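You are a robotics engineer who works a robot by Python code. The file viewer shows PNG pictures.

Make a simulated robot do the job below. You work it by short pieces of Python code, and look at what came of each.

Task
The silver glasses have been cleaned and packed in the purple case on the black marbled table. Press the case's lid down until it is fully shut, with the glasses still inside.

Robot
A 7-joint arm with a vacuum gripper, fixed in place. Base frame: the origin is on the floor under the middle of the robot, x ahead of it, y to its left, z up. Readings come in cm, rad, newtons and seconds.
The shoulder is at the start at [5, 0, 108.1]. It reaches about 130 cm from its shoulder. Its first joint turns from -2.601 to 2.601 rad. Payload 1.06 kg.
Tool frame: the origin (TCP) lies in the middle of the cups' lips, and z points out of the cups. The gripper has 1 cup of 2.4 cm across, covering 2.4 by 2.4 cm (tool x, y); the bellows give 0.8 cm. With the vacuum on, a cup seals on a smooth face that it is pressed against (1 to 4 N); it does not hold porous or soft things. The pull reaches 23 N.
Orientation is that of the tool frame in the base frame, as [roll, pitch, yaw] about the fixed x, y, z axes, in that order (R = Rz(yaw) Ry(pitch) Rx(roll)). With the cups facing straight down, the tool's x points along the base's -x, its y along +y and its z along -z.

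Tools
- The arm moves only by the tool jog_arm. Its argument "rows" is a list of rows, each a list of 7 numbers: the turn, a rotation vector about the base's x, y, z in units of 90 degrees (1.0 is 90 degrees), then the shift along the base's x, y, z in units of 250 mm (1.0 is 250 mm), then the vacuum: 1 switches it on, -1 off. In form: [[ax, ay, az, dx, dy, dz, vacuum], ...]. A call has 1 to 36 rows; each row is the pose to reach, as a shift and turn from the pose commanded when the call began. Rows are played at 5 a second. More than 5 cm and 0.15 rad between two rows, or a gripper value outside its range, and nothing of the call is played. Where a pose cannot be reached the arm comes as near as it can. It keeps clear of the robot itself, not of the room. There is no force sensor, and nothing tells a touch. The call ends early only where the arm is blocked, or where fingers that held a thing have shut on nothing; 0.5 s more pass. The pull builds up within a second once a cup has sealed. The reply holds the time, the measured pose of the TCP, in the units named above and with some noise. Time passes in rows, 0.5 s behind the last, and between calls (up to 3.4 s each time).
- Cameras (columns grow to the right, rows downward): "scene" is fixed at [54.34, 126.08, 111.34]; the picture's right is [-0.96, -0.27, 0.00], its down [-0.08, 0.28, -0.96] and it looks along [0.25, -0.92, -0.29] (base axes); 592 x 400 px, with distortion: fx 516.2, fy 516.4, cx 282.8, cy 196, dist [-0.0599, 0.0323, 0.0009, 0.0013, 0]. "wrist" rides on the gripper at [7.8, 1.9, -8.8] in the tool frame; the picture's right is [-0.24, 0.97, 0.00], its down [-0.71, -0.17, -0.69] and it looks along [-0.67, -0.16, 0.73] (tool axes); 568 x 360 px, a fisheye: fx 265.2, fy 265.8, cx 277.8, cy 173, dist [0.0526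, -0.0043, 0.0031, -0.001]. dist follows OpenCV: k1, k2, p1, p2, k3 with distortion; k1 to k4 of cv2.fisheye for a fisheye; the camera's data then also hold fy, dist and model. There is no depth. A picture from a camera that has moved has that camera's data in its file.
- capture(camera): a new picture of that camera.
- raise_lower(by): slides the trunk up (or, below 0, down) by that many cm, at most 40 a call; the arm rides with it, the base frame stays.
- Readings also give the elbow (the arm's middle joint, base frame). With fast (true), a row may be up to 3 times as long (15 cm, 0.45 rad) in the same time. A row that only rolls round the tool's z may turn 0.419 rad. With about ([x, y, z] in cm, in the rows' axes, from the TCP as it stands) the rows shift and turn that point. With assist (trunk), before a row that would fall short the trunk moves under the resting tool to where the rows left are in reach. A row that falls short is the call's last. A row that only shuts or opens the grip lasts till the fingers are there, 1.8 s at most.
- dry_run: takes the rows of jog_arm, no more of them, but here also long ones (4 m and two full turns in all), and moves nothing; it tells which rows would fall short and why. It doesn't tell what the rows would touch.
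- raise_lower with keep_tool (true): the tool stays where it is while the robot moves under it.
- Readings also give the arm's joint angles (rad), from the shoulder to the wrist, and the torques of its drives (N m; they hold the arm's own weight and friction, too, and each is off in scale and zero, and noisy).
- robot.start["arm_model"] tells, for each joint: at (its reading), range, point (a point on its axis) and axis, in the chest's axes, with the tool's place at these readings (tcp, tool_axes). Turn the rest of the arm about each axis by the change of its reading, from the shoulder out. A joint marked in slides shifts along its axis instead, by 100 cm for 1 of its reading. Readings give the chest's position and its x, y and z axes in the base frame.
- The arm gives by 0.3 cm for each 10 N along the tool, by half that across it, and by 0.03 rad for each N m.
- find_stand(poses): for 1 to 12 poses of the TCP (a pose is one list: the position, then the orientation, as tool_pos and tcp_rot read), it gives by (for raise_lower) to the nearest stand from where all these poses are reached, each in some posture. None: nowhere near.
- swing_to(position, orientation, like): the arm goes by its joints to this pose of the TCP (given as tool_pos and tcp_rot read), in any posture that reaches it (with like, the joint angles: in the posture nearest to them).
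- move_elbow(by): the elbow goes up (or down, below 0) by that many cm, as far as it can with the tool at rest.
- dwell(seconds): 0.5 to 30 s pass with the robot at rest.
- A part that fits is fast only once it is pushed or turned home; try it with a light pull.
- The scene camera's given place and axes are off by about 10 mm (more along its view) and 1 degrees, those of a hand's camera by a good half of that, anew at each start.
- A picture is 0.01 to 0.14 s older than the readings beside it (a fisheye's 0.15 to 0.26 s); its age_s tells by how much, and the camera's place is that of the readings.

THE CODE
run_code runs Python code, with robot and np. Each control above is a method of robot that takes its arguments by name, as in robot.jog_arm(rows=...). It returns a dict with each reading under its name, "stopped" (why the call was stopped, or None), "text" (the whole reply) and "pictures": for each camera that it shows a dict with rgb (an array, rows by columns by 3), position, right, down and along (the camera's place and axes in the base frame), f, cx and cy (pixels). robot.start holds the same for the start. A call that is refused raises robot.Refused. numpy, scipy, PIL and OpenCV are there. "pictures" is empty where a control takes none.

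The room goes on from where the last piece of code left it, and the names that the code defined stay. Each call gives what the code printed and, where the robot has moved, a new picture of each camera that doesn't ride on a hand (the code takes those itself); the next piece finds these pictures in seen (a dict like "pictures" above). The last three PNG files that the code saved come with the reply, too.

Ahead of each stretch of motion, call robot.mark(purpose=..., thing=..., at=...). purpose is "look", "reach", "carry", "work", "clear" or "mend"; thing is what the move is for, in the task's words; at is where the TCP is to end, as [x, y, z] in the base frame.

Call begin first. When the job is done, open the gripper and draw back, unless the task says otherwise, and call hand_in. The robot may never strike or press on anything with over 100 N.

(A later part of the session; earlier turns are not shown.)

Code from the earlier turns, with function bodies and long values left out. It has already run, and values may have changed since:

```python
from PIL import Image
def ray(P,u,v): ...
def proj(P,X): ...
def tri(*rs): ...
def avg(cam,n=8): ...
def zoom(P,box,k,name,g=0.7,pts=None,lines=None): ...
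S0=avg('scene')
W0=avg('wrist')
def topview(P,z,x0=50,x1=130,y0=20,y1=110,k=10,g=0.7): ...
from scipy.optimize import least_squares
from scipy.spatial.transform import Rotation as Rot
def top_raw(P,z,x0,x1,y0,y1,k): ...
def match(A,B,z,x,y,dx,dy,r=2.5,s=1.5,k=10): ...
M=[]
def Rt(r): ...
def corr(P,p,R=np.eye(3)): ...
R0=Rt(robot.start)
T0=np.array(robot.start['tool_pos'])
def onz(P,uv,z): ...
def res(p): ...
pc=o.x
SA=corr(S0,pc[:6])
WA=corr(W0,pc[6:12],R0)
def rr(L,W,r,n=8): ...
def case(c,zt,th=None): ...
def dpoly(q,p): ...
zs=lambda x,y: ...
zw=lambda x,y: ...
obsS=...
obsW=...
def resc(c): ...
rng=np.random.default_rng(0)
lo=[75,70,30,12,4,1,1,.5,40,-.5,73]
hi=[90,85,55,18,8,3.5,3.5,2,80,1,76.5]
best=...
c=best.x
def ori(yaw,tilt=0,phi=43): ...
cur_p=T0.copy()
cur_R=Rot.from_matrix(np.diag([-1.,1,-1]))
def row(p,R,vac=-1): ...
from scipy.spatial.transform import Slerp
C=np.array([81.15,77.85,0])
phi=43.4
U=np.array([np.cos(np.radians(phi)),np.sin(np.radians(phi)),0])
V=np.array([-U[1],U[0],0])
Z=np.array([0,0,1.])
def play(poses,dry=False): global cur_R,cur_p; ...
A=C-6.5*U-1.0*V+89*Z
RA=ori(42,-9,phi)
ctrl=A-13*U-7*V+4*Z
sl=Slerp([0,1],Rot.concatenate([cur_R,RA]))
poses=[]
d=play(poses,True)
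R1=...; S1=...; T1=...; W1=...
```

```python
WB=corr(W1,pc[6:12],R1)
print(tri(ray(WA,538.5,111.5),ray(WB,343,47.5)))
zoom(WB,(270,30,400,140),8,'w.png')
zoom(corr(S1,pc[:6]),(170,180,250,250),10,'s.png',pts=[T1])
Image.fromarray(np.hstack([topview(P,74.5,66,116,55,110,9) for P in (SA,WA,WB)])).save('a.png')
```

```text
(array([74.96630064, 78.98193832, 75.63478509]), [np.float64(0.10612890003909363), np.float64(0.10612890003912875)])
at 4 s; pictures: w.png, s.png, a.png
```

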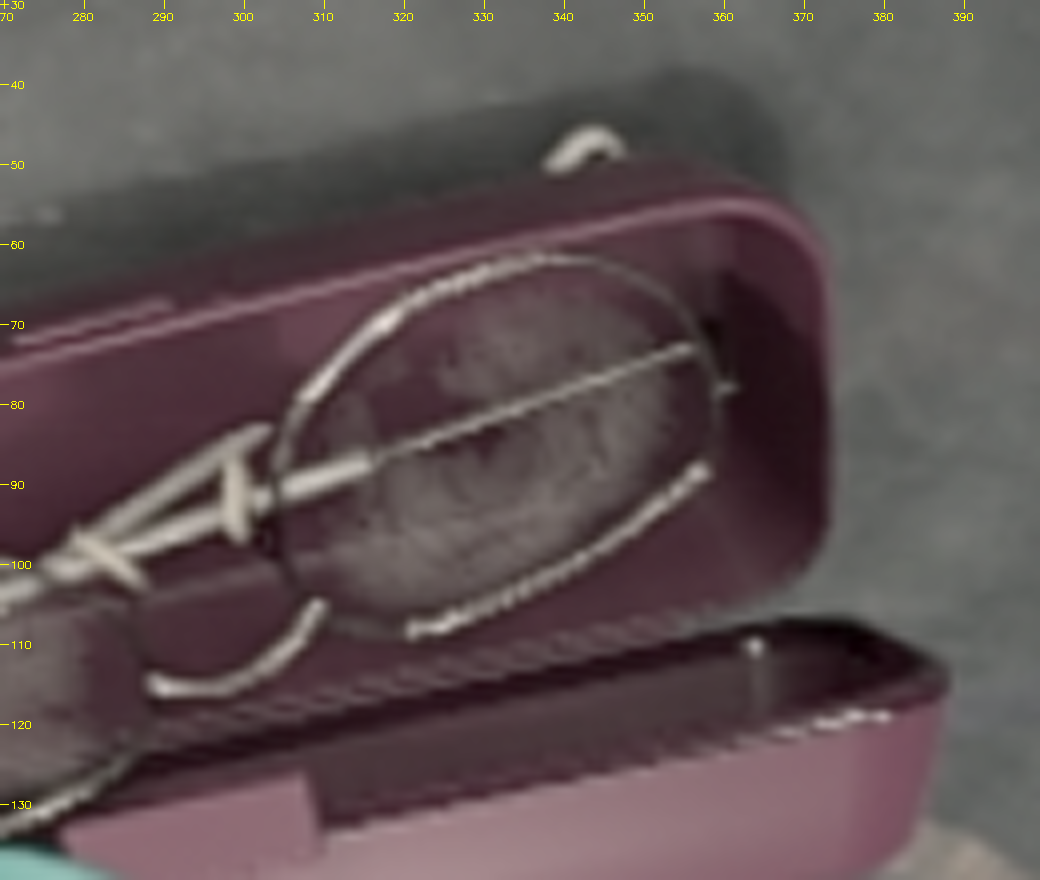

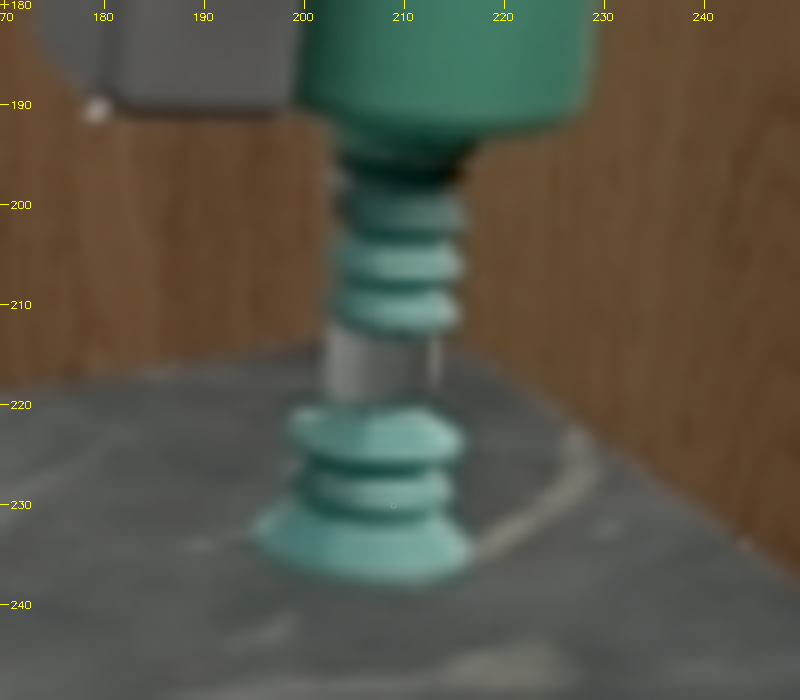

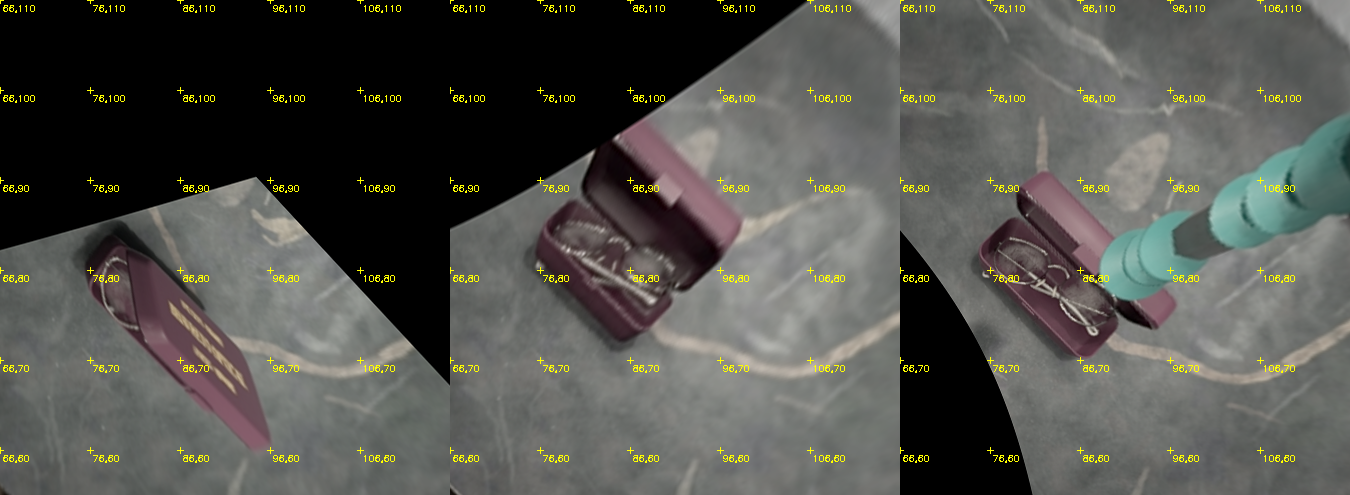

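```python
M2=[];M3=[]
for x,y,r in [(92,56.5,2.5),(102.5,69.5,3),(105.5,64.5,2.5),(100,72,3),(76,70,2),(110,73,2.5),(93,72.5,1.5)]:
    m=match(SA,WB,74.5,x,y,0,0,r);print('S',x,y,round(m[0],2),(m[3][:2]-[x,y]).round(2))
    if m[0]>.88:M2.append(m)
for x,y,r in [(92,56.5,2.5),(102.5,69.5,3),(105.5,64.5,2.5),(100,72,3),(76,70,2),(96,98.5,2),(118,75,3),(93,72.5,2),(103,80,3)]:
    m=match(WA,WB,74.5,x,y,0,0,r);print('W',x,y,round(m[0],2),(m[3][:2]-[x,y]).round(2))
    if m[0]>.88:M3.append(m)
def case2(c,zt,th=None):
    x,y,ph,L,W_,Hb,Hl,r,t,e,k=c[:11]
    t=np.radians(t if th is None else th);ph=np.radians(ph)
    u=np.array([np.cos(ph),np.sin(ph),0]);v=np.array([-u[1],u[0],0]);O=np.array([x,y,zt])
    q=rr(L,W_,r);q2=rr(L-2*k,W_-2*k,max(r-k,.2))
    B=lambda h,q:O+q[:,:1]*u+q[:,1:]*v+h*Z
    H=O+(W_/2+e)*u+Hb*Z;a=-u*np.cos(t)+Z*np.sin(t);n=u*np.sin(t)+Z*np.cos(t)
    Ld=lambda h,q:H+(W_/2+e-q[:,:1])*a+q[:,1:]*v+h*n
    return [B(0,q2),B(Hb,q),Ld(0,q),Ld(Hl,q2)]
z4=lambda x,y:np.array([190+(x+.5)/4-.5,20+(y+.5)/4-.5]);z8=lambda x,y:np.array([270+(x+.5)/8-.5,30+(y+.5)/8-.5])
obsB={1:[z8(100,334),z8(400,262),z8(700,199),z8(800,220),z8(830,300),z8(832,480),z8(790,585),z4(55,325),z4(90,287),z4(200,254),z4(100,402),z4(150,455)],
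      2:[z8(820,618),z8(900,645),z8(948,680),z8(500,795),z8(800,732),z4(82,535),z4(150,476),z4(160,527)],
      3:[z4(150,601),z4(500,531),z4(600,509),z4(740,478)],0:[z8(450,195),z8(660,158)]}
def resall(p):
    A=corr(S0,p[:6]);B=corr(W0,p[6:12],R0);B1=corr(corr(W1,p[6:12],R1),p[24:30]);z=p[12];c=p[13:24]
    r=list(p[:3]/.8)+list(p[3:6]/.7)+list(p[6:9]/.4)+list(p[9:12]/.4)+list(p[24:27]/.07)+list(p[27:30]/.15)
    for MM,P,Q in((M,A,B),(M2,A,B1),(M3,B,B1)):
        for m in MM: r+=list((onz(P,m[1],z)-onz(Q,m[2],z))[:2]/.12)
    r+=list((proj(A,T0)[0]-[404.1,114.5])/.6)+list((proj(A,T1)[0]-[205.9,233.6])/.6)
    r+=list((proj(B,T0)[0]-[267.7,157.7])/2)
    Ls=case2(c,z)
    for P,ob,f in((A,obsS,zs),(B,obsW,zw),(B1,obsB,lambda x,y:np.array([x,y]))):
        for i,ps in ob.items():
            q=proj(P,Ls[i]);r+=[dpoly(q,f(*p_))/.7 for p_ in ps]
    return np.r_[r,c[9]/.3]
o=least_squares(resall,np.r_[pc,81.2,77.7,43.4,15.4,5.7,2.1,2.1,1.2,62,.1,.35,np.zeros(6)],loss='soft_l1');pa=o.x
np.set_printoptions(suppress=True,linewidth=150)
print(pa.round(2),o.cost,len(o.fun),np.sqrt(np.diag(np.linalg.inv(o.jac.T@o.jac))).round(2),o.fun.round(1),sep='\n')
zt=pa[12];c=pa[13:24];SA=corr(S0,pa[:6]);WB=corr(W1,pa[6:12],R1)
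zoom(SA,(100,265,230,400),8,'s.png',lines=case2(c,zt));zoom(WB,(190,20,450,220),4,'w2.png',lines=case2(c,zt))
```

```text
S 92 56.5 0.98 [ 0.1 -1. ]
S 102.5 69.5 0.98 [ 0.2 -0.7]
S 105.5 64.5 0.98 [ 0.3 -0.8]
S 100 72 0.98 [ 0.1 -0.7]
S 76 70 0.35 [1.5 1.1]
S 110 73 0.58 [ 0.  -0.9]
S 93 72.5 0.86 [-1.3 -0.6]
W 92 56.5 0.98 [ 0.1 -1. ]
W 102.5 69.5 0.98 [ 0.2 -0.7]
W 105.5 64.5 0.97 [ 0.3 -0.8]
W 100 72 0.98 [ 0.1 -0.7]
W 76 70 0.36 [1.5 1.1]
W 96 98.5 0.98 [ 0.1 -0.4]
W 118 75 0.99 [ 0.4 -0.7]
W 93 72.5 0.94 [ 0.2 -0.8]
W 103 80 0.73 [ 0.2 -0.9]
[-0.22 -1.03 -0.88 -0.38  0.12 -0.6  -0.88  0.23  0.4   0.49 -0.62  0.03 74.87 81.34 77.28 44.23 15.15  6.17  2.04  1.74  1.59 58.56 -0.2   0.66
  0.01  0.01 -0.03  0.01 -0.04 -0.05]
48.661992921473924
145
[0.28 0.21 0.19 0.1  0.09 0.2  0.08 0.08 0.12 0.09 0.11 0.15 0.09 0.1  0.13 0.32 0.09 0.12 0.06 0.04 0.13 0.55 0.11 0.05 0.06 0.07 0.07 0.11 0.1
 0.12]
[-0.3 -1.3 -1.1 -0.5  0.2 -0.9 -2.2  0.6  1.   1.2 -1.6  0.1  0.2  0.1 -0.5  0.1 -0.3 -0.3 -0.4  0.1 -0.9  0.7  0.   0.5  0.1 -0.4  0.4 -0.1 -0.2
 -0.2 -0.3 -0.2 -0.1  0.  -0.3 -0.6 -0.1  0.4 -0.   0.5  0.8  0.8  0.2  0.5 -0.   0.  -0.1  0.   0.  -0.4 -0.3 -0.1  0.5 -0.1 -0.2 -0.1  0.1 -0.4
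 -0.2 -0.2  0.5 -0.2 -0.6 -0.3  0.3  0.7 -1.2  0.4  0.4  1.1 -0.2 -0.2  0.2  0.3 -3.3 -3.1 -2.6  3.2  0.9 -1.   1.8  2.6  2.8  0.4 -0.2  0.5 -0.6
 -0.7 -0.8 -0.4  1.9 -0.3  0.4  0.8  1.3 -0.2 -0.5  1.1  0.1 -1.3 -2.3 -2.9 -0.1 -0.4 -1.6 -2.  -0.4 -0.6 -1.3 -0.2 -0.   2.   1.4 -0.2  0.2  0.6
 -0.6 -0.8  0.6 -0.1 -1.5  1.5  0.6 -0.3 -2.7  2.7 -1.8 -1.   0.4 -1.9  0.1  0.3 -0.9 -0.  -0.4 -0.5 -0.6 -0.3  0.1 -0.3  0.2  0.9  1.9  0.4 -0.7]
at 4 s; pictures: s.png, w2.png
```

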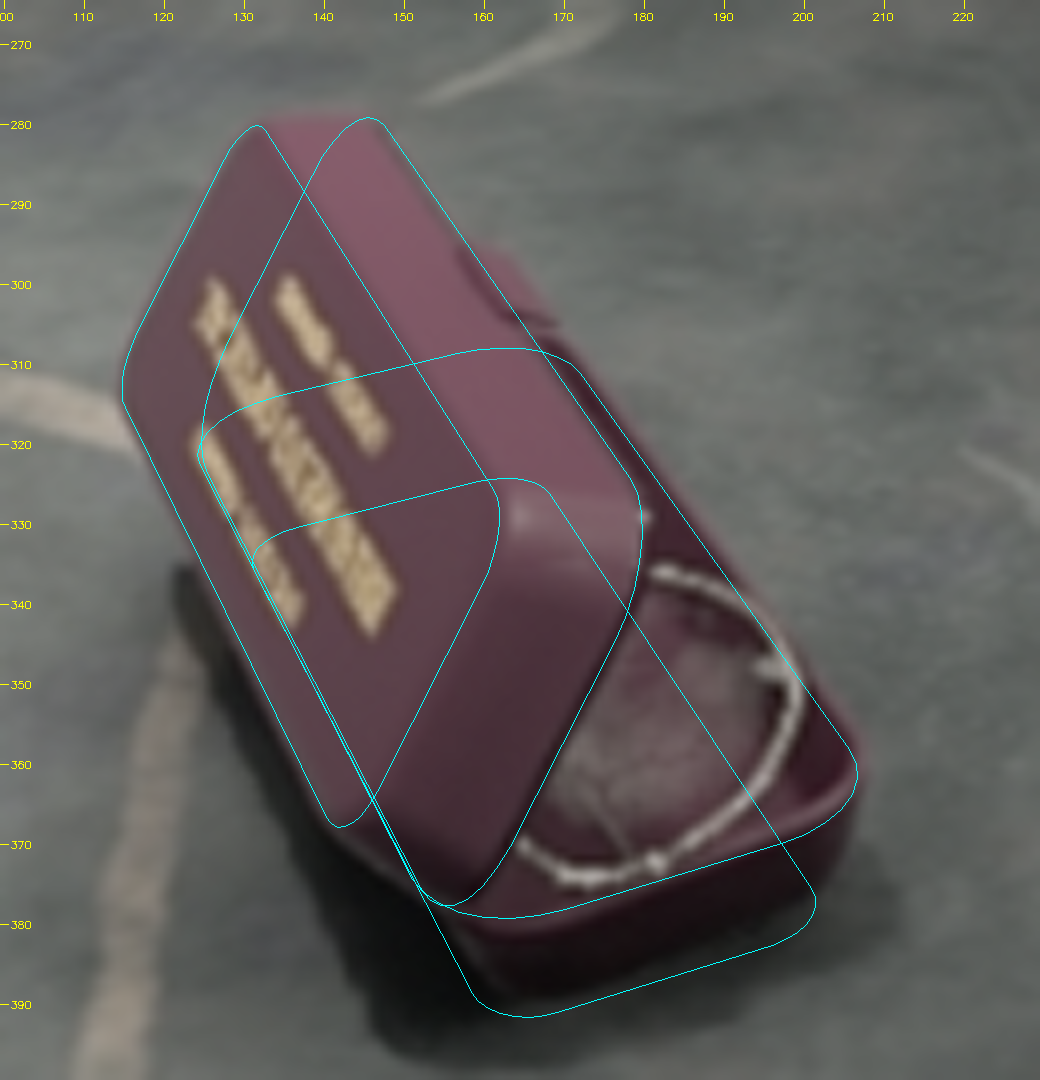

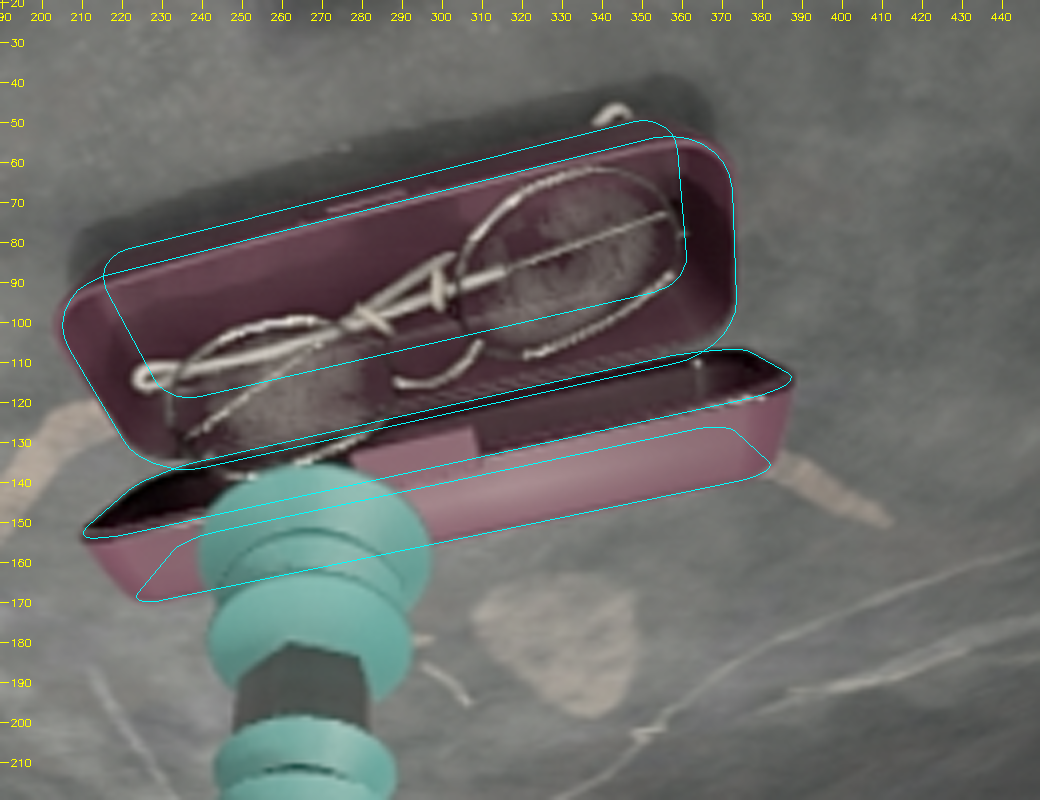

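```python
C=np.array([81.32,77.27,0]);phi=44.2
U=np.array([np.cos(np.radians(phi)),np.sin(np.radians(phi)),0]);V=np.array([-U[1],U[0],0])
H=C+2.9*U+76.9*Z
def arc(th,s=4.7,h=1.8):
    t=np.radians(th);tilt=np.interp(th,[12,68],[0,-9]);b=np.radians(-tilt)
    e=H+s*(-U*np.cos(t)+Z*np.sin(t))+h*(U*np.sin(t)+Z*np.cos(t))
    return e+1.22*(U*np.cos(b)+Z*np.sin(b)),ori(42,tilt,phi)
P3,R3=arc(68);P0=cur_p.copy();P1=C+1.5*U+87.3*Z;P2=C+6.3*U+83.6*Z
poses=[]
for t in np.linspace(0,1,12)[1:]:
    s=.75*t*t*(3-2*t)+.25*t
    poses.append(((1-s)**3*P0+3*s*(1-s)**2*P1+3*s*s*(1-s)*P2+s**3*P3,R3))
poses+=[arc(th) for th in np.arange(63,27,-5)]
print(np.array([[(p-C)@U,(p-C)@V,p[2]] for p,_ in poses]).round(2))
d=play(poses,True);print(d)
if d.startswith('every'):
    robot.mark(purpose='work',thing="the purple case's lid",at=[float(x) for x in poses[-1][0]])
    r2=play(poses)
    S2=corr(avg('scene'),pa[:6]);W2=corr(avg('wrist'),pa[6:12],Rt(r2))
    zoom(S2,(100,265,230,400),8,'s.png',lines=case2(c,zt,28)[1:]);zoom(W2,(0,0,568,360),2,'w.png',lines=case2(c,zt,28)[1:])
```

```text
[[-5.31 -0.33 88.79]
 [-3.77 -0.26 88.37]
 [-1.88 -0.19 87.74]
 [ 0.09 -0.12 86.92]
 [ 1.89 -0.07 85.97]
 [ 3.29 -0.03 84.99]
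 [ 4.19 -0.01 84.06]
 [ 4.56 -0.   83.28]
 [ 4.52 -0.   82.69]
 [ 4.25 -0.   82.31]
 [ 4.01  0.   82.12]
 [ 3.58  0.   82.08]
 [ 3.15 -0.   82.  ]
 [ 2.72  0.   81.88]
 [ 2.31 -0.   81.72]
 [ 1.91 -0.   81.53]
 [ 1.52 -0.   81.3 ]
 [ 1.16 -0.   81.04]
 [ 0.81 -0.   80.75]]
every row is in reach
time: 8.4
tool_pos: [81.94, 77.83, 80.81]
tcp_rot: [3.14, 0.047, -2.407]
joint angles: [-0.791, 1.497, 0.304, 0.304, 0.0, -1.45, 0.058]
joint torques: [-1.25, 30.17, -4.02, -2.66, 0.11, 0.1, 0.12]
elbow: [73.91, 70.37, 100.84]
joints allow a turn about the tool's z of: [2.793, -2.967]
trunk travel left (down, up): [-57.6, 13.4]
chest position: [-0.12, -0.04, 108.06]
chest axes: [[1.0, 0.0, 0.0], [0.0, 1.0, -0.0002], [0.0, 0.0002, 1.0]] None
at 8 s; pictures: scene, s.png, w.png
```

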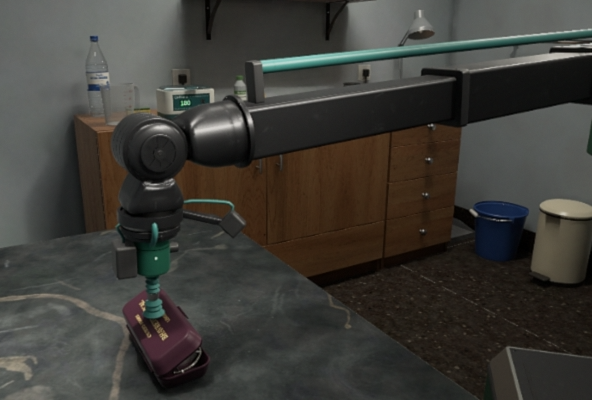

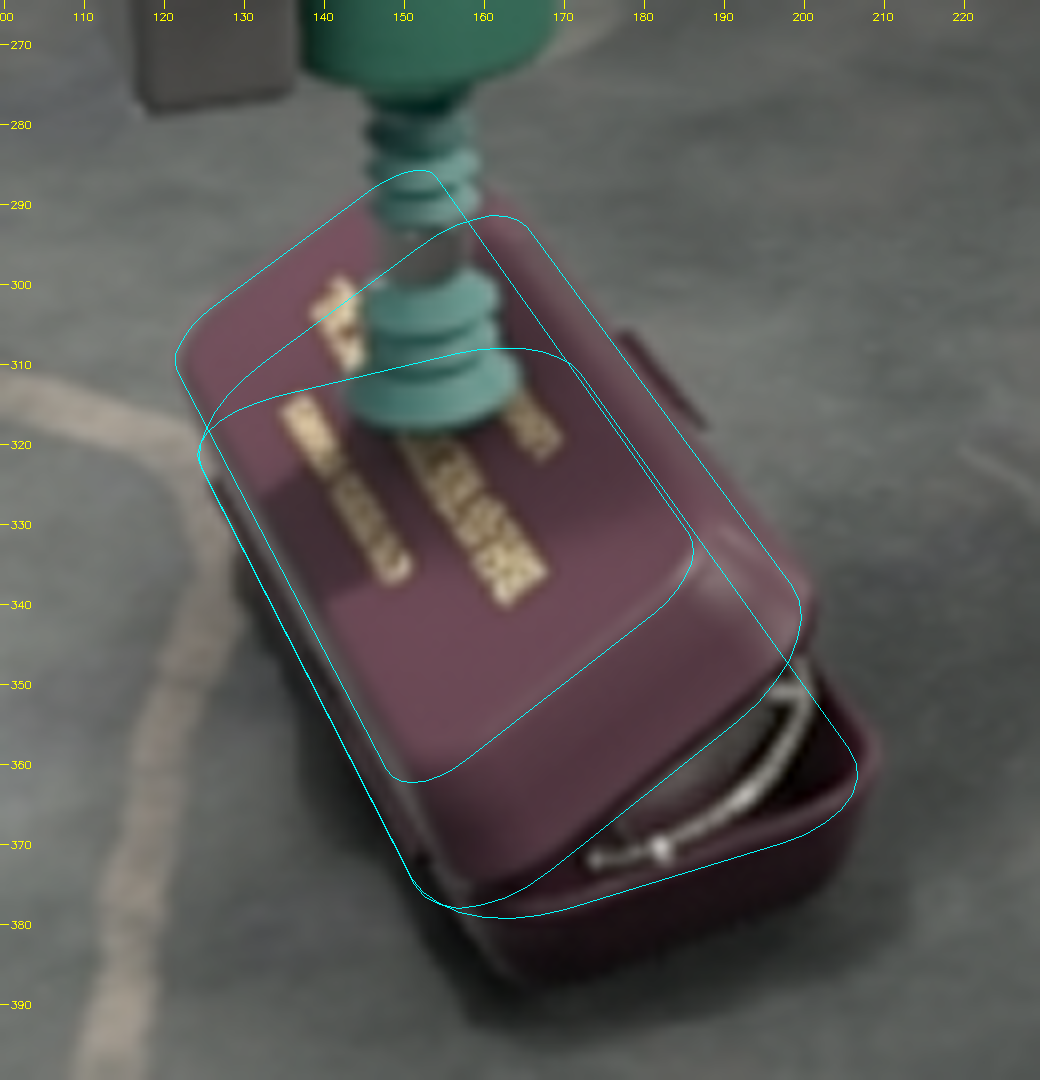

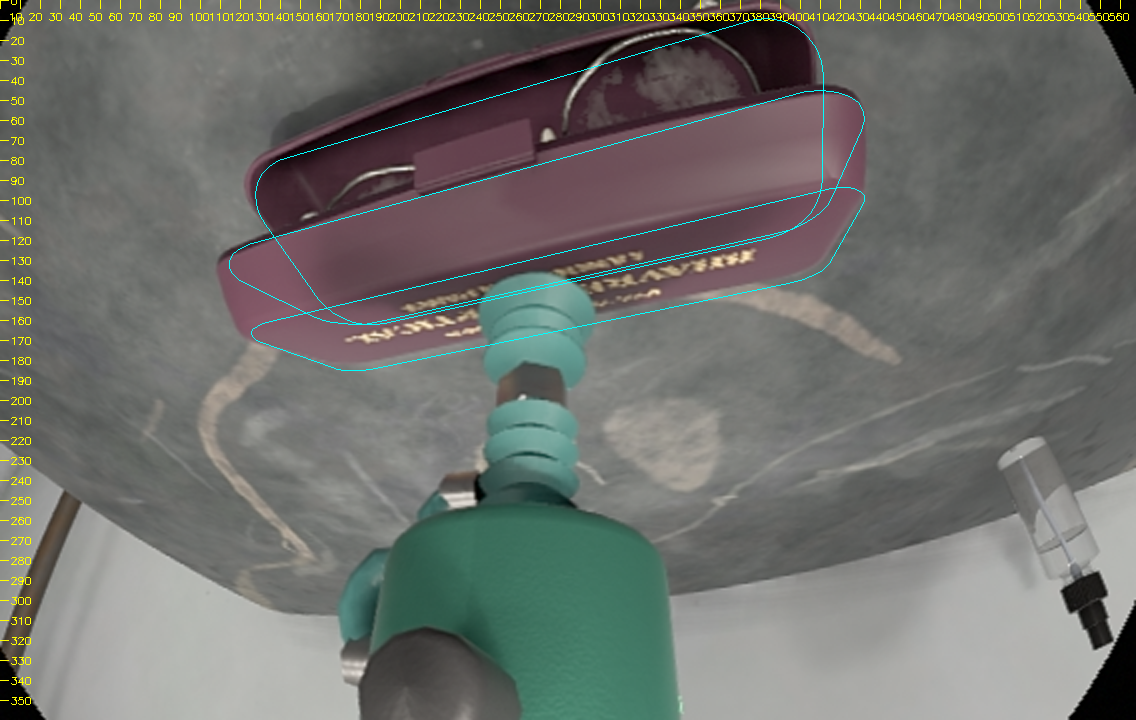

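```python
poses=[]
for i,th in enumerate([24,19,14,9,4.5,0]):
    p,R=arc(th);poses.append((p-U*0.3*(i+1)/6,R))
pe,Re=poses[-1]
poses+=[(pe-Z*d,Re) for d in (.3,.55,.7)]
print(np.array([[(p-C)@U,(p-C)@V,p[2]] for p,_ in poses]).round(2))
robot.mark(purpose='work',thing="the purple case's lid",at=[float(x) for x in poses[-1][0]])
r3=play(poses)
c3=c.copy();c3[:2]-=0.25*U[:2]
S3=corr(avg('scene'),pa[:6]);W3=corr(avg('wrist'),pa[6:12],Rt(r3))
zoom(S3,(100,265,230,400),8,'s.png',g=.55);zoom(W3,(100,0,460,280),3,'w.png');zoom(S3,(100,265,230,400),8,'s2.png',lines=case2(c3,zt,0)[1:],pts=[r3['tool_pos']])
```

```text
[[ 0.51  0.   80.5 ]
 [ 0.16  0.   80.16]
 [-0.15  0.   79.79]
 [-0.44 -0.   79.41]
 [-0.67  0.   79.06]
 [-0.88  0.   78.7 ]
 [-0.88  0.   78.4 ]
 [-0.88  0.   78.15]
 [-0.88  0.   78.  ]]
time: 10.6
tool_pos: [80.69, 76.81, 78.39]
tcp_rot: [3.141, 0.003, -2.405]
joint angles: [-0.792, 1.475, 0.302, 0.302, 0.0, -1.471, 0.056]
joint torques: [-1.6, 24.38, -4.87, -3.25, 0.24, -0.18, 0.13]
elbow: [73.59, 69.68, 98.75]
joints allow a turn about the tool's z of: [2.793, -2.967]
trunk travel left (down, up): [-57.6, 13.4]
chest position: [-0.15, -0.08, 108.06]
chest axes: [[1.0, -0.0001, 0.0004], [0.0001, 1.0, 0.0002], [-0.0004, -0.0002, 1.0]] None
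at 11 s; pictures: scene, s.png, w.png, s2.png
```

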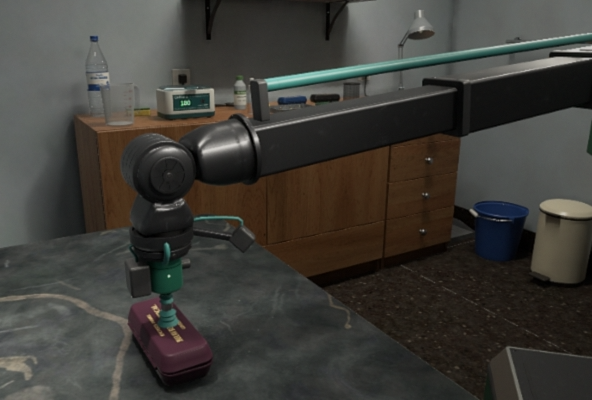

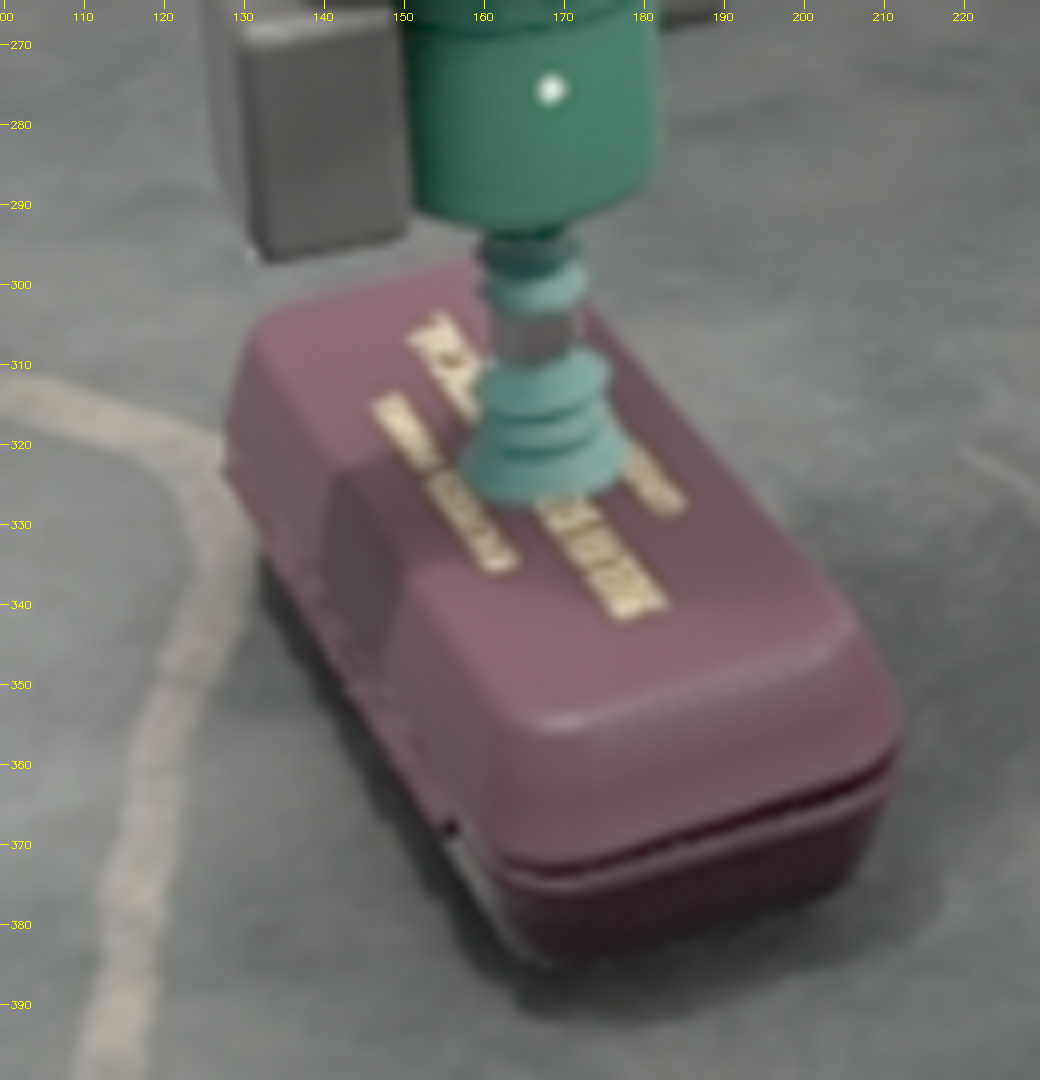

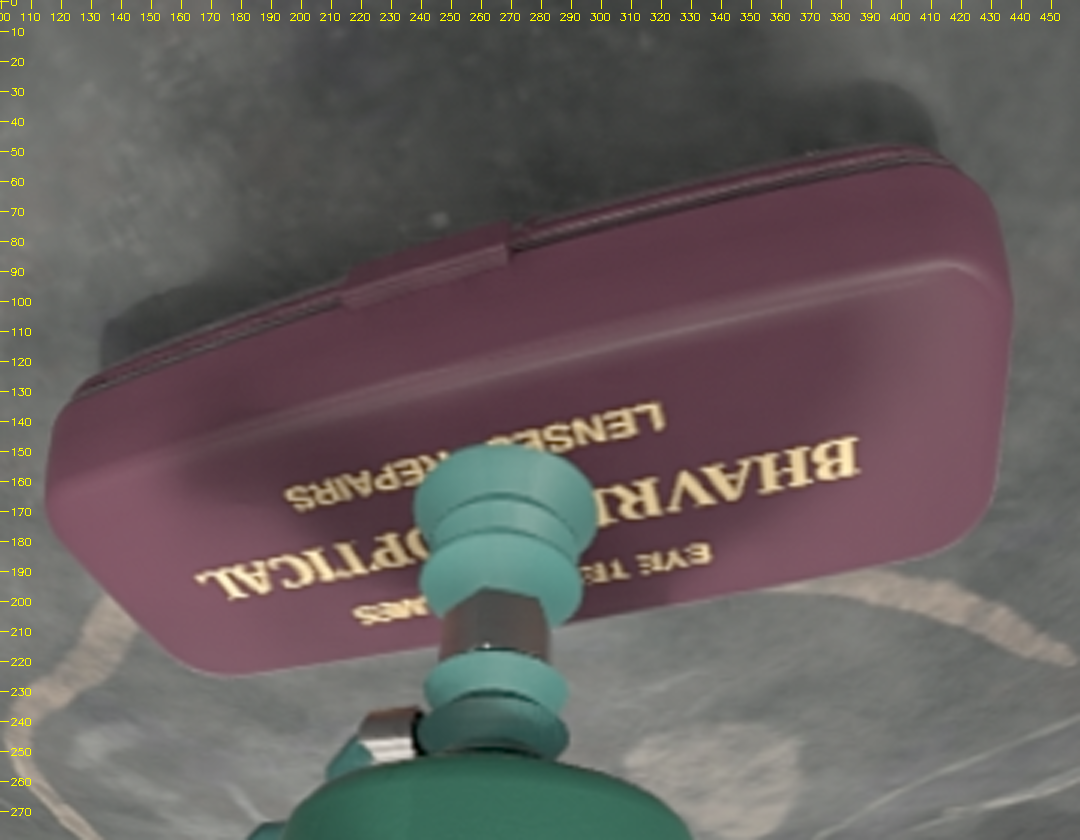

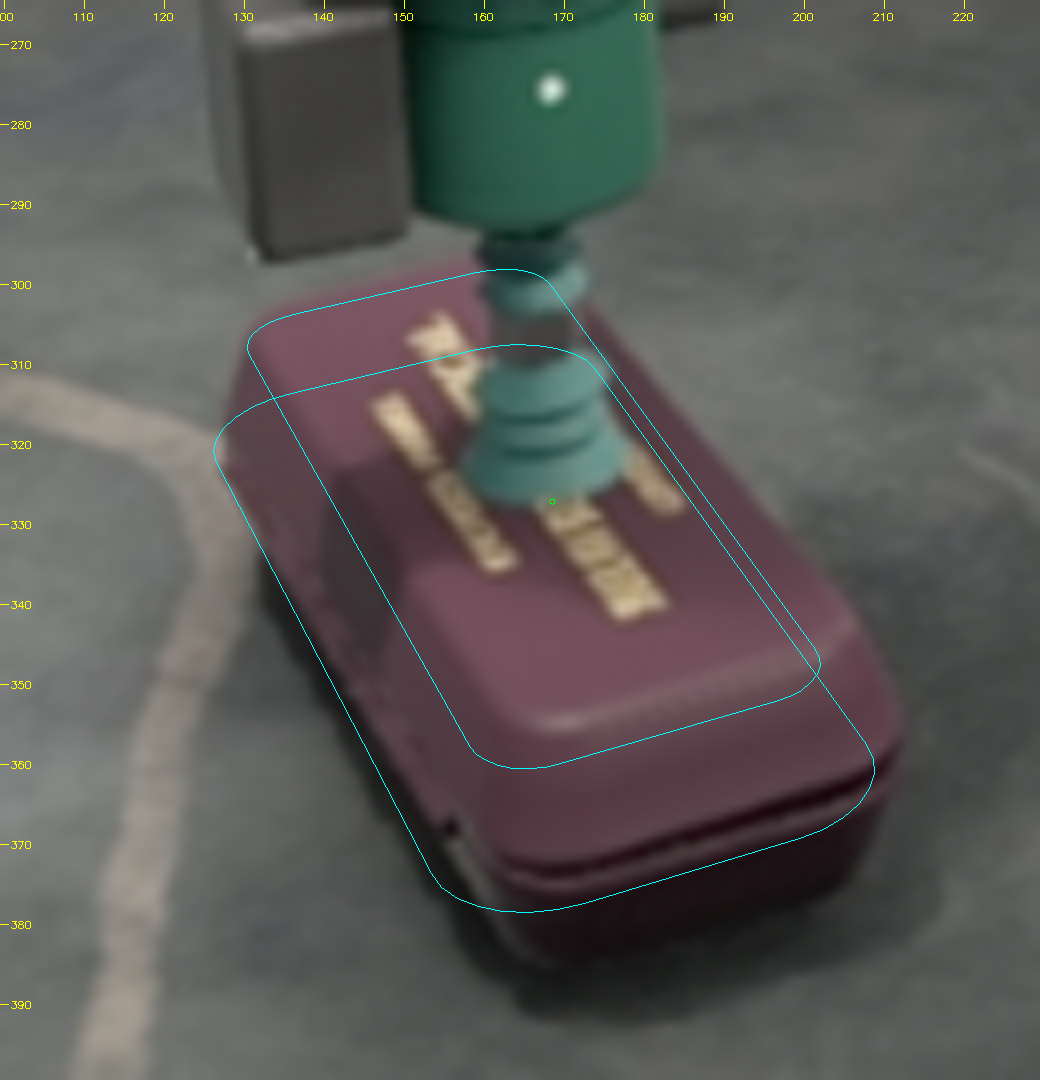

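```python
poses=[(pe-Z*d,Re) for d in (.9,1.1,1.3)]
robot.mark(purpose='work',thing="the purple case's lid",at=[float(x) for x in poses[-1][0]])
r4=play(poses)
S4=corr(avg('scene'),pa[:6]);W4=corr(avg('wrist'),pa[6:12],Rt(r4))
zoom(S4,(100,265,230,400),8,'s.png',g=.55);zoom(W4,(100,0,460,280),3,'w.png')
```

```text
time: 11.5
tool_pos: [80.72, 76.73, 78.1]
tcp_rot: [3.139, 0.005, -2.406]
joint angles: [-0.791, 1.471, 0.302, 0.302, 0.0, -1.466, 0.056]
joint torques: [-1.92, 18.74, -4.22, -2.4, 0.11, -0.19, 0.2]
elbow: [73.65, 69.35, 98.19]
joints allow a turn about the tool's z of: [2.793, -2.967]
trunk travel left (down, up): [-57.6, 13.4]
chest position: [-0.01, -0.05, 108.15]
chest axes: [[1.0, 0.0001, 0.0007], [-0.0001, 1.0, 0.0006], [-0.0007, -0.0006, 1.0]] None
at 12 s; pictures: scene, s.png, w.png
```

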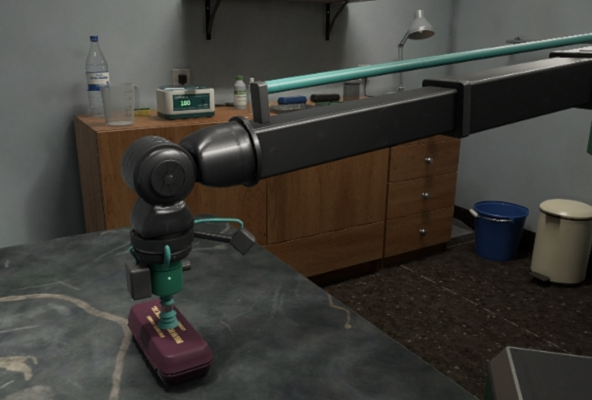

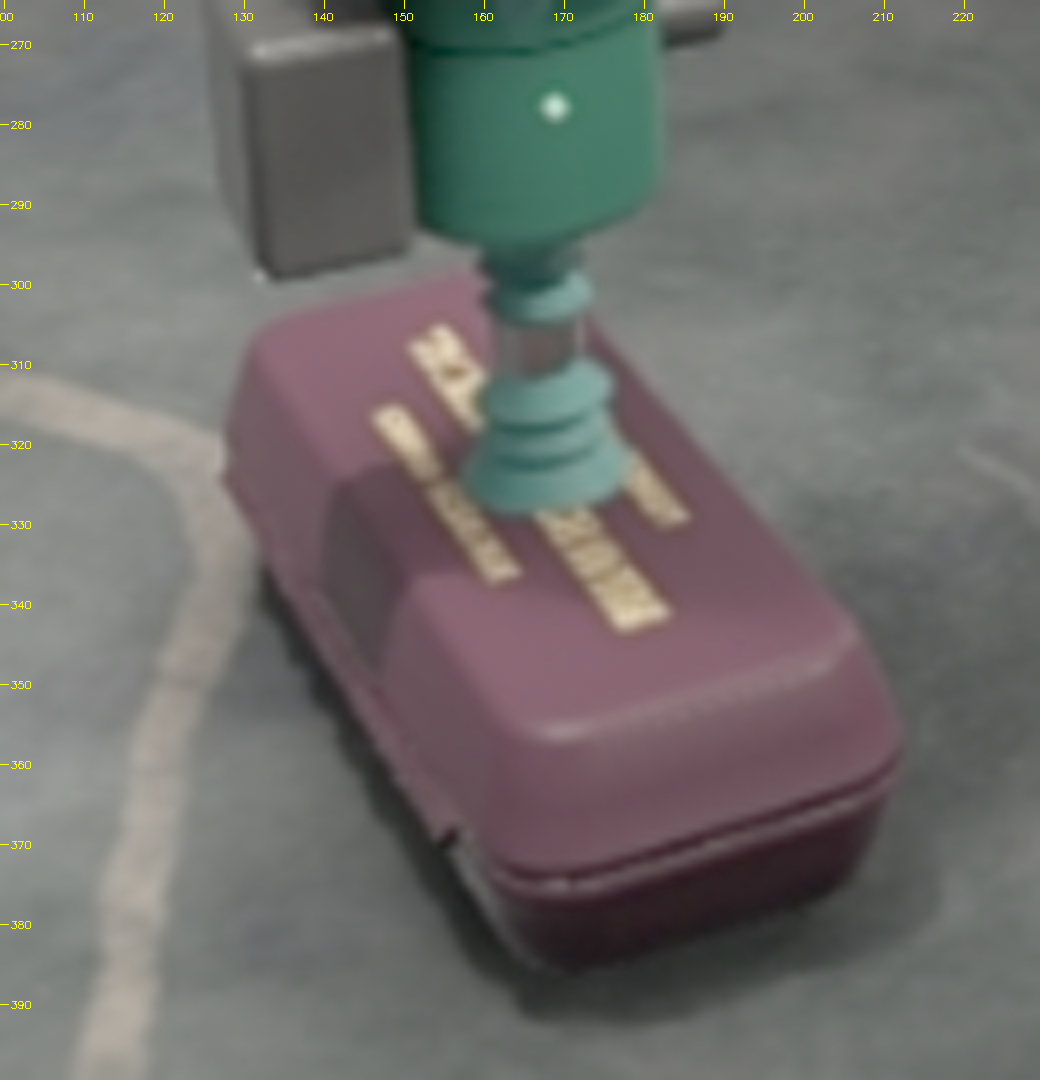

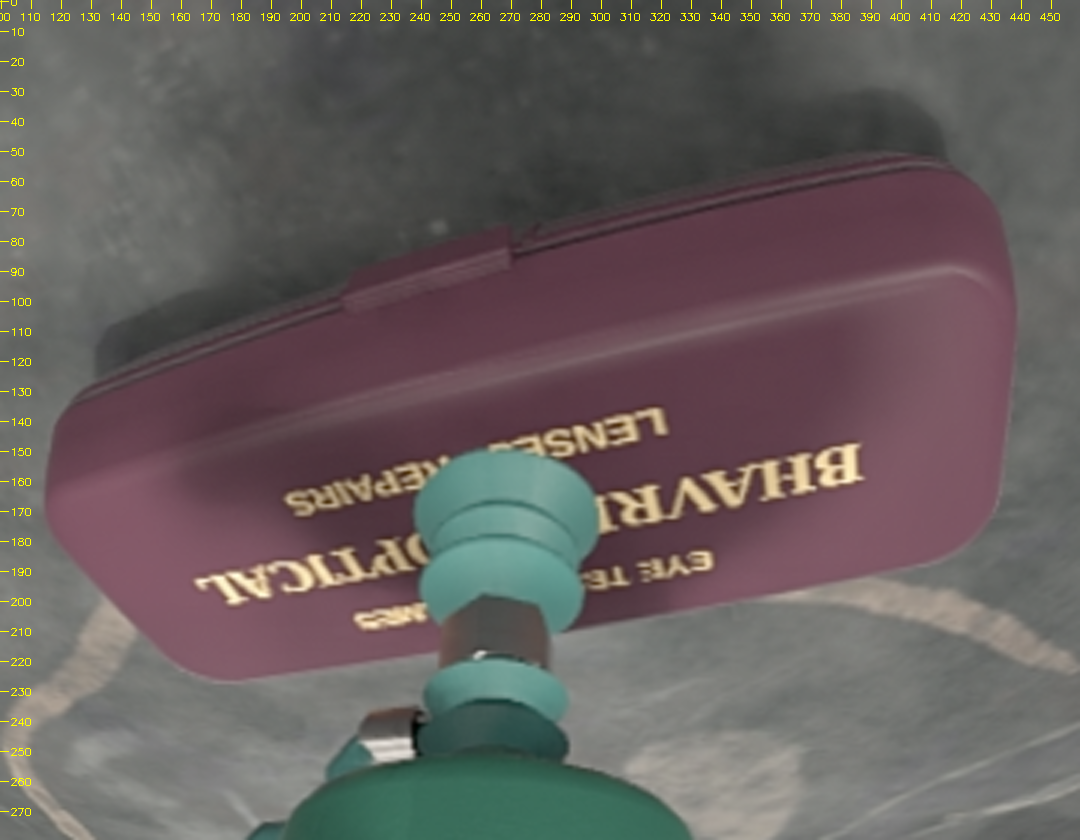

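```python
WA=corr(W0,pa[6:12],R0)
loc=lambda X:np.array([(X-C)@U,(X-C)@V,X[2]]).round(2)
for n,a,b in [('bridge L',zw(535,548),z4(398,382)),('bridge R',zw(592,480),z4(480,343)),('pad L',zw(498,508),z4(372,320)),('pad R',zw(545,455),z4(437,287)),('tip',zw(320,670),z4(143,378)),('left rim rear',zw(455,668),z4(305,464)),('right rim rear',zw(665,408),z4(605,327)),('out',(538.5,111.5),(343,47.5))]:
    X,e=tri(ray(WA,*a),ray(WB,*b));print(n,loc(X),np.round(e,2))
X,e=tri(ray(SA,*zs(658,860)),ray(WB,*z8(725,387)));print('endpiece',loc(X),e)
for S_ in (S3,S4):
    for u in (166,175,185,195,205):
        v0=int(round(np.interp(u,[166,175,185,195,205],[373,372,369,366,362])))
        print(u,S_['rgb'][v0-4:v0+6,u,1].round(0))
    print()
```

```text
bridge L [ 1.22 -0.45 77.65] [0.06 0.06]
bridge R [ 0.79  1.5  77.53] [0.02 0.02]
pad L [-0.3  -0.65 77.19] [0.04 0.04]
pad R [-0.74  0.88 77.22] [0.02 0.02]
tip [-0.71 -5.9  77.67] [0.08 0.08]
left rim rear [ 3.24 -3.32 77.49] [0.04 0.04]
right rim rear [ 1.73  4.18 76.83] [0.26 0.26]
out [-2.96  5.49 75.29] [0. 0.]
endpiece [-0.15  6.49 76.39] [np.float64(0.05614049703892429), np.float64(0.05614049703892247)]
166 [30. 32. 31. 20. 10. 22. 24. 12. 10. 10.]
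175 [35. 36. 37. 26.  6. 10. 29. 18.  7.  5.]
185 [36. 38. 36. 20.  5. 16. 30. 20.  9.  5.]
195 [36. 38. 35. 15.  2. 10. 26. 21.  9.  4.]
205 [36. 36. 38. 32. 13.  1. 12. 35. 26. 11.]

166 [30. 30. 32. 31. 20. 10. 22. 22. 11. 10.]
175 [34. 34. 36. 37. 28. 12. 24. 32. 16.  5.]
185 [34. 35. 37. 39. 27.  9. 23. 31. 15.  5.]
195 [34. 35. 37. 38. 24. 11. 26. 25. 12.  6.]
205 [33. 34. 34. 38. 35. 17. 16. 39. 25. 10.]
at 12 s; pictures: none, as the robot has not moved
```

```python
print(loc(onz(WB,z4(300,320),77.4)),loc(onz(W2,(200,84),77.4)))
poses=[(pe-Z*d,Re) for d in (1.55,1.8)]
robot.mark(purpose='work',thing="the purple case's lid",at=[float(x) for x in poses[-1][0]])
r5=play(poses)
S5=corr(avg('scene'),pa[:6]);W5=corr(avg('wrist'),pa[6:12],Rt(r5))
def seam(S_):
    for u in (166,175,185,195,205):
        v0=int(round(np.interp(u,[166,175,185,195,205],[373,372,369,366,362])))
        print(u,S_['rgb'][v0-4:v0+6,u,1].round(0))
seam(S5)
zoom(S5,(100,265,230,400),8,'s.png',g=.55);zoom(W5,(100,0,460,280),3,'w.png')
```

```text
[-0.89 -2.16 77.4 ] [-1.83 -2.76 77.4 ]
time: 12.1
tool_pos: [80.7, 76.72, 78.05]
tcp_rot: [3.14, 0.009, -2.403]
joint angles: [-0.792, 1.47, 0.302, 0.302, 0.0, -1.464, 0.054]
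joint torques: [-1.25, 9.52, -4.0, -2.48, 0.13, -0.22, 0.2]
elbow: [73.82, 69.71, 98.11]
joints allow a turn about the tool's z of: [2.793, -2.967]
trunk travel left (down, up): [-57.6, 13.4]
chest position: [-0.03, -0.13, 108.18]
chest axes: [[1.0, 0.0, 0.0014], [0.0, 1.0, 0.0012], [-0.0014, -0.0012, 1.0]] None
166 [30. 30. 31. 31. 25. 12. 22. 28. 14. 10.]
175 [33. 34. 35. 36. 31. 13. 14. 38. 21.  7.]
185 [33. 34. 36. 37. 33. 10.  8. 25. 17.  7.]
195 [34. 35. 36. 37. 29. 10. 14. 23. 14.  6.]
205 [33. 34. 34. 37. 37. 24. 11. 29. 27. 12.]
at 12 s; pictures: scene, s.png, w.png
```

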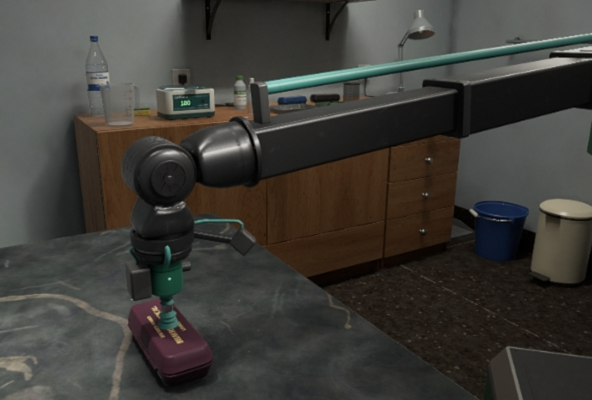

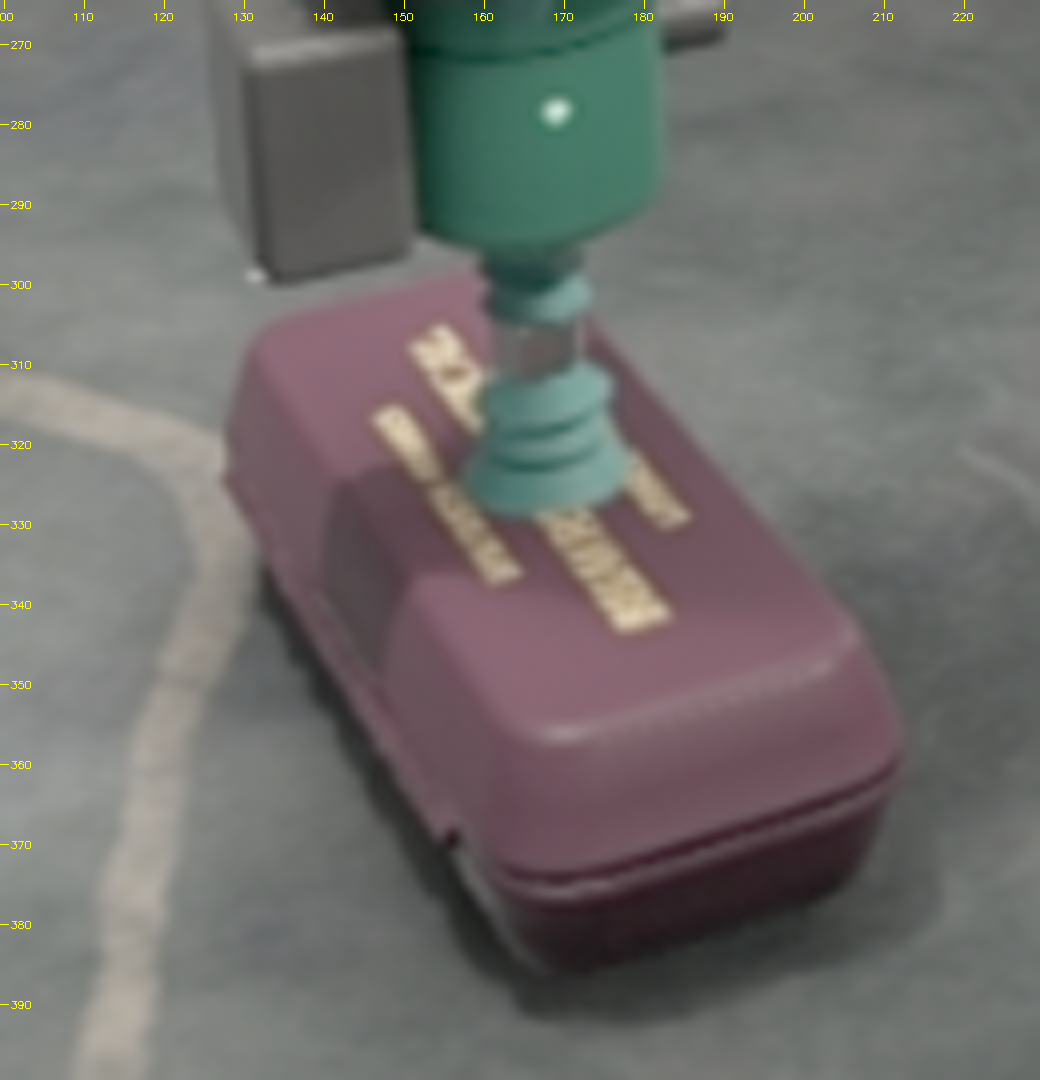

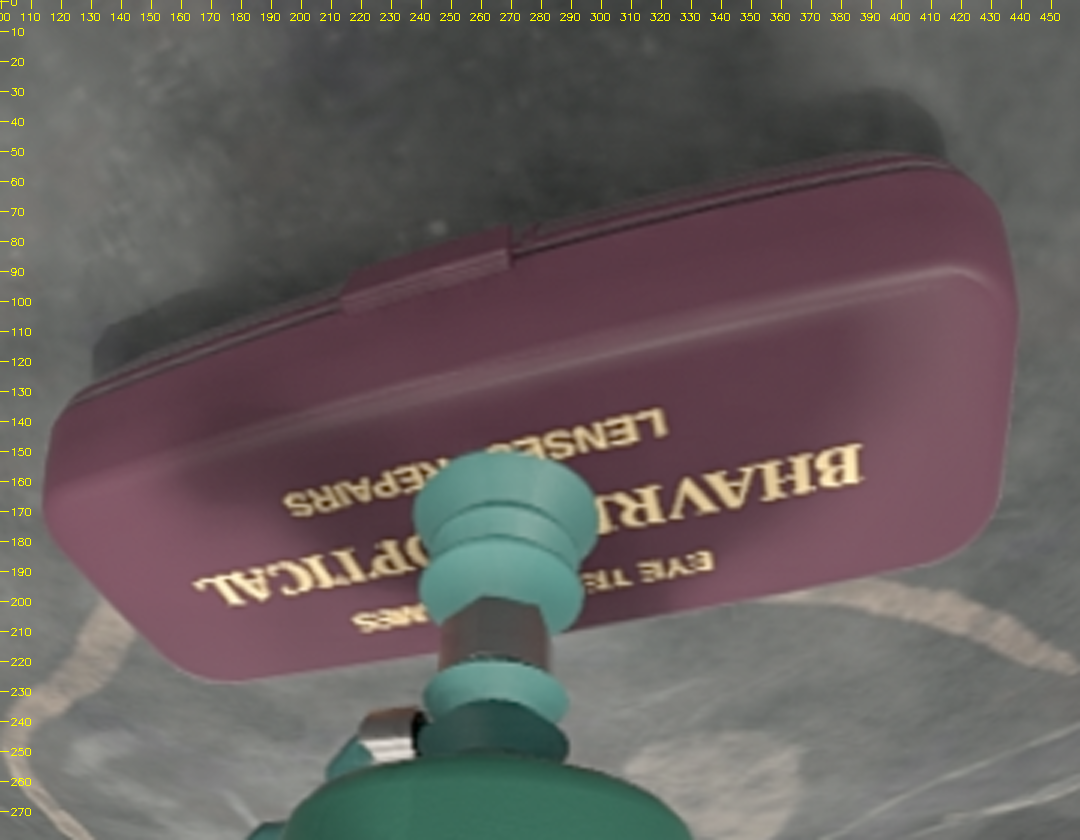

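```python
P0=cur_p.copy();P1=P0+9*Z;P2=P0-10*U+12*Z
poses=[]
for t in np.linspace(0,1,12)[1:]:
    s=t*t*(3-2*t);poses.append(((1-s)**3*P0+3*s*(1-s)**2*(P0+6*Z)+3*s*s*(1-s)*(P0+10*Z-1*U)+s**3*P2,Re))
robot.mark(purpose='clear',thing="the purple case",at=[float(x) for x in P2])
r6=play(poses)
S6=corr(avg('scene'),pa[:6]);W6=corr(avg('wrist'),pa[6:12],Rt(r6))
seam(S6)
zoom(S6,(100,265,230,400),8,'s.png',g=.55);zoom(W6,(180,60,400,200),5,'w.png',g=.6)
```

```text
time: 14.8
tool_pos: [73.66, 69.72, 88.92]
tcp_rot: [3.141, 0.003, -2.407]
joint angles: [-0.792, 1.573, 0.248, 0.248, 0.0, -1.569, 0.059]
joint torques: [-2.21, 27.57, -0.96, -0.52, 0.09, -0.09, 0.16]
elbow: [66.67, 62.57, 108.52]
joints allow a turn about the tool's z of: [2.793, -2.967]
trunk travel left (down, up): [-57.6, 13.4]
chest position: [-0.04, -0.07, 108.13]
chest axes: [[1.0, 0.0, 0.0], [0.0, 1.0, -0.0001], [0.0, 0.0001, 1.0]] None
166 [30. 30. 32. 27. 13. 22. 33. 16.  9. 11.]
175 [35. 36. 37. 34. 17. 14. 31. 22. 10.  5.]
185 [35. 37. 38. 33. 12. 15. 39. 23.  8.  6.]
195 [35. 37. 39. 34. 12. 20. 32. 18.  7.  6.]
205 [34. 36. 37. 38. 27. 14. 31. 28. 14.  7.]
at 15 s; pictures: scene, s.png, w.png
```

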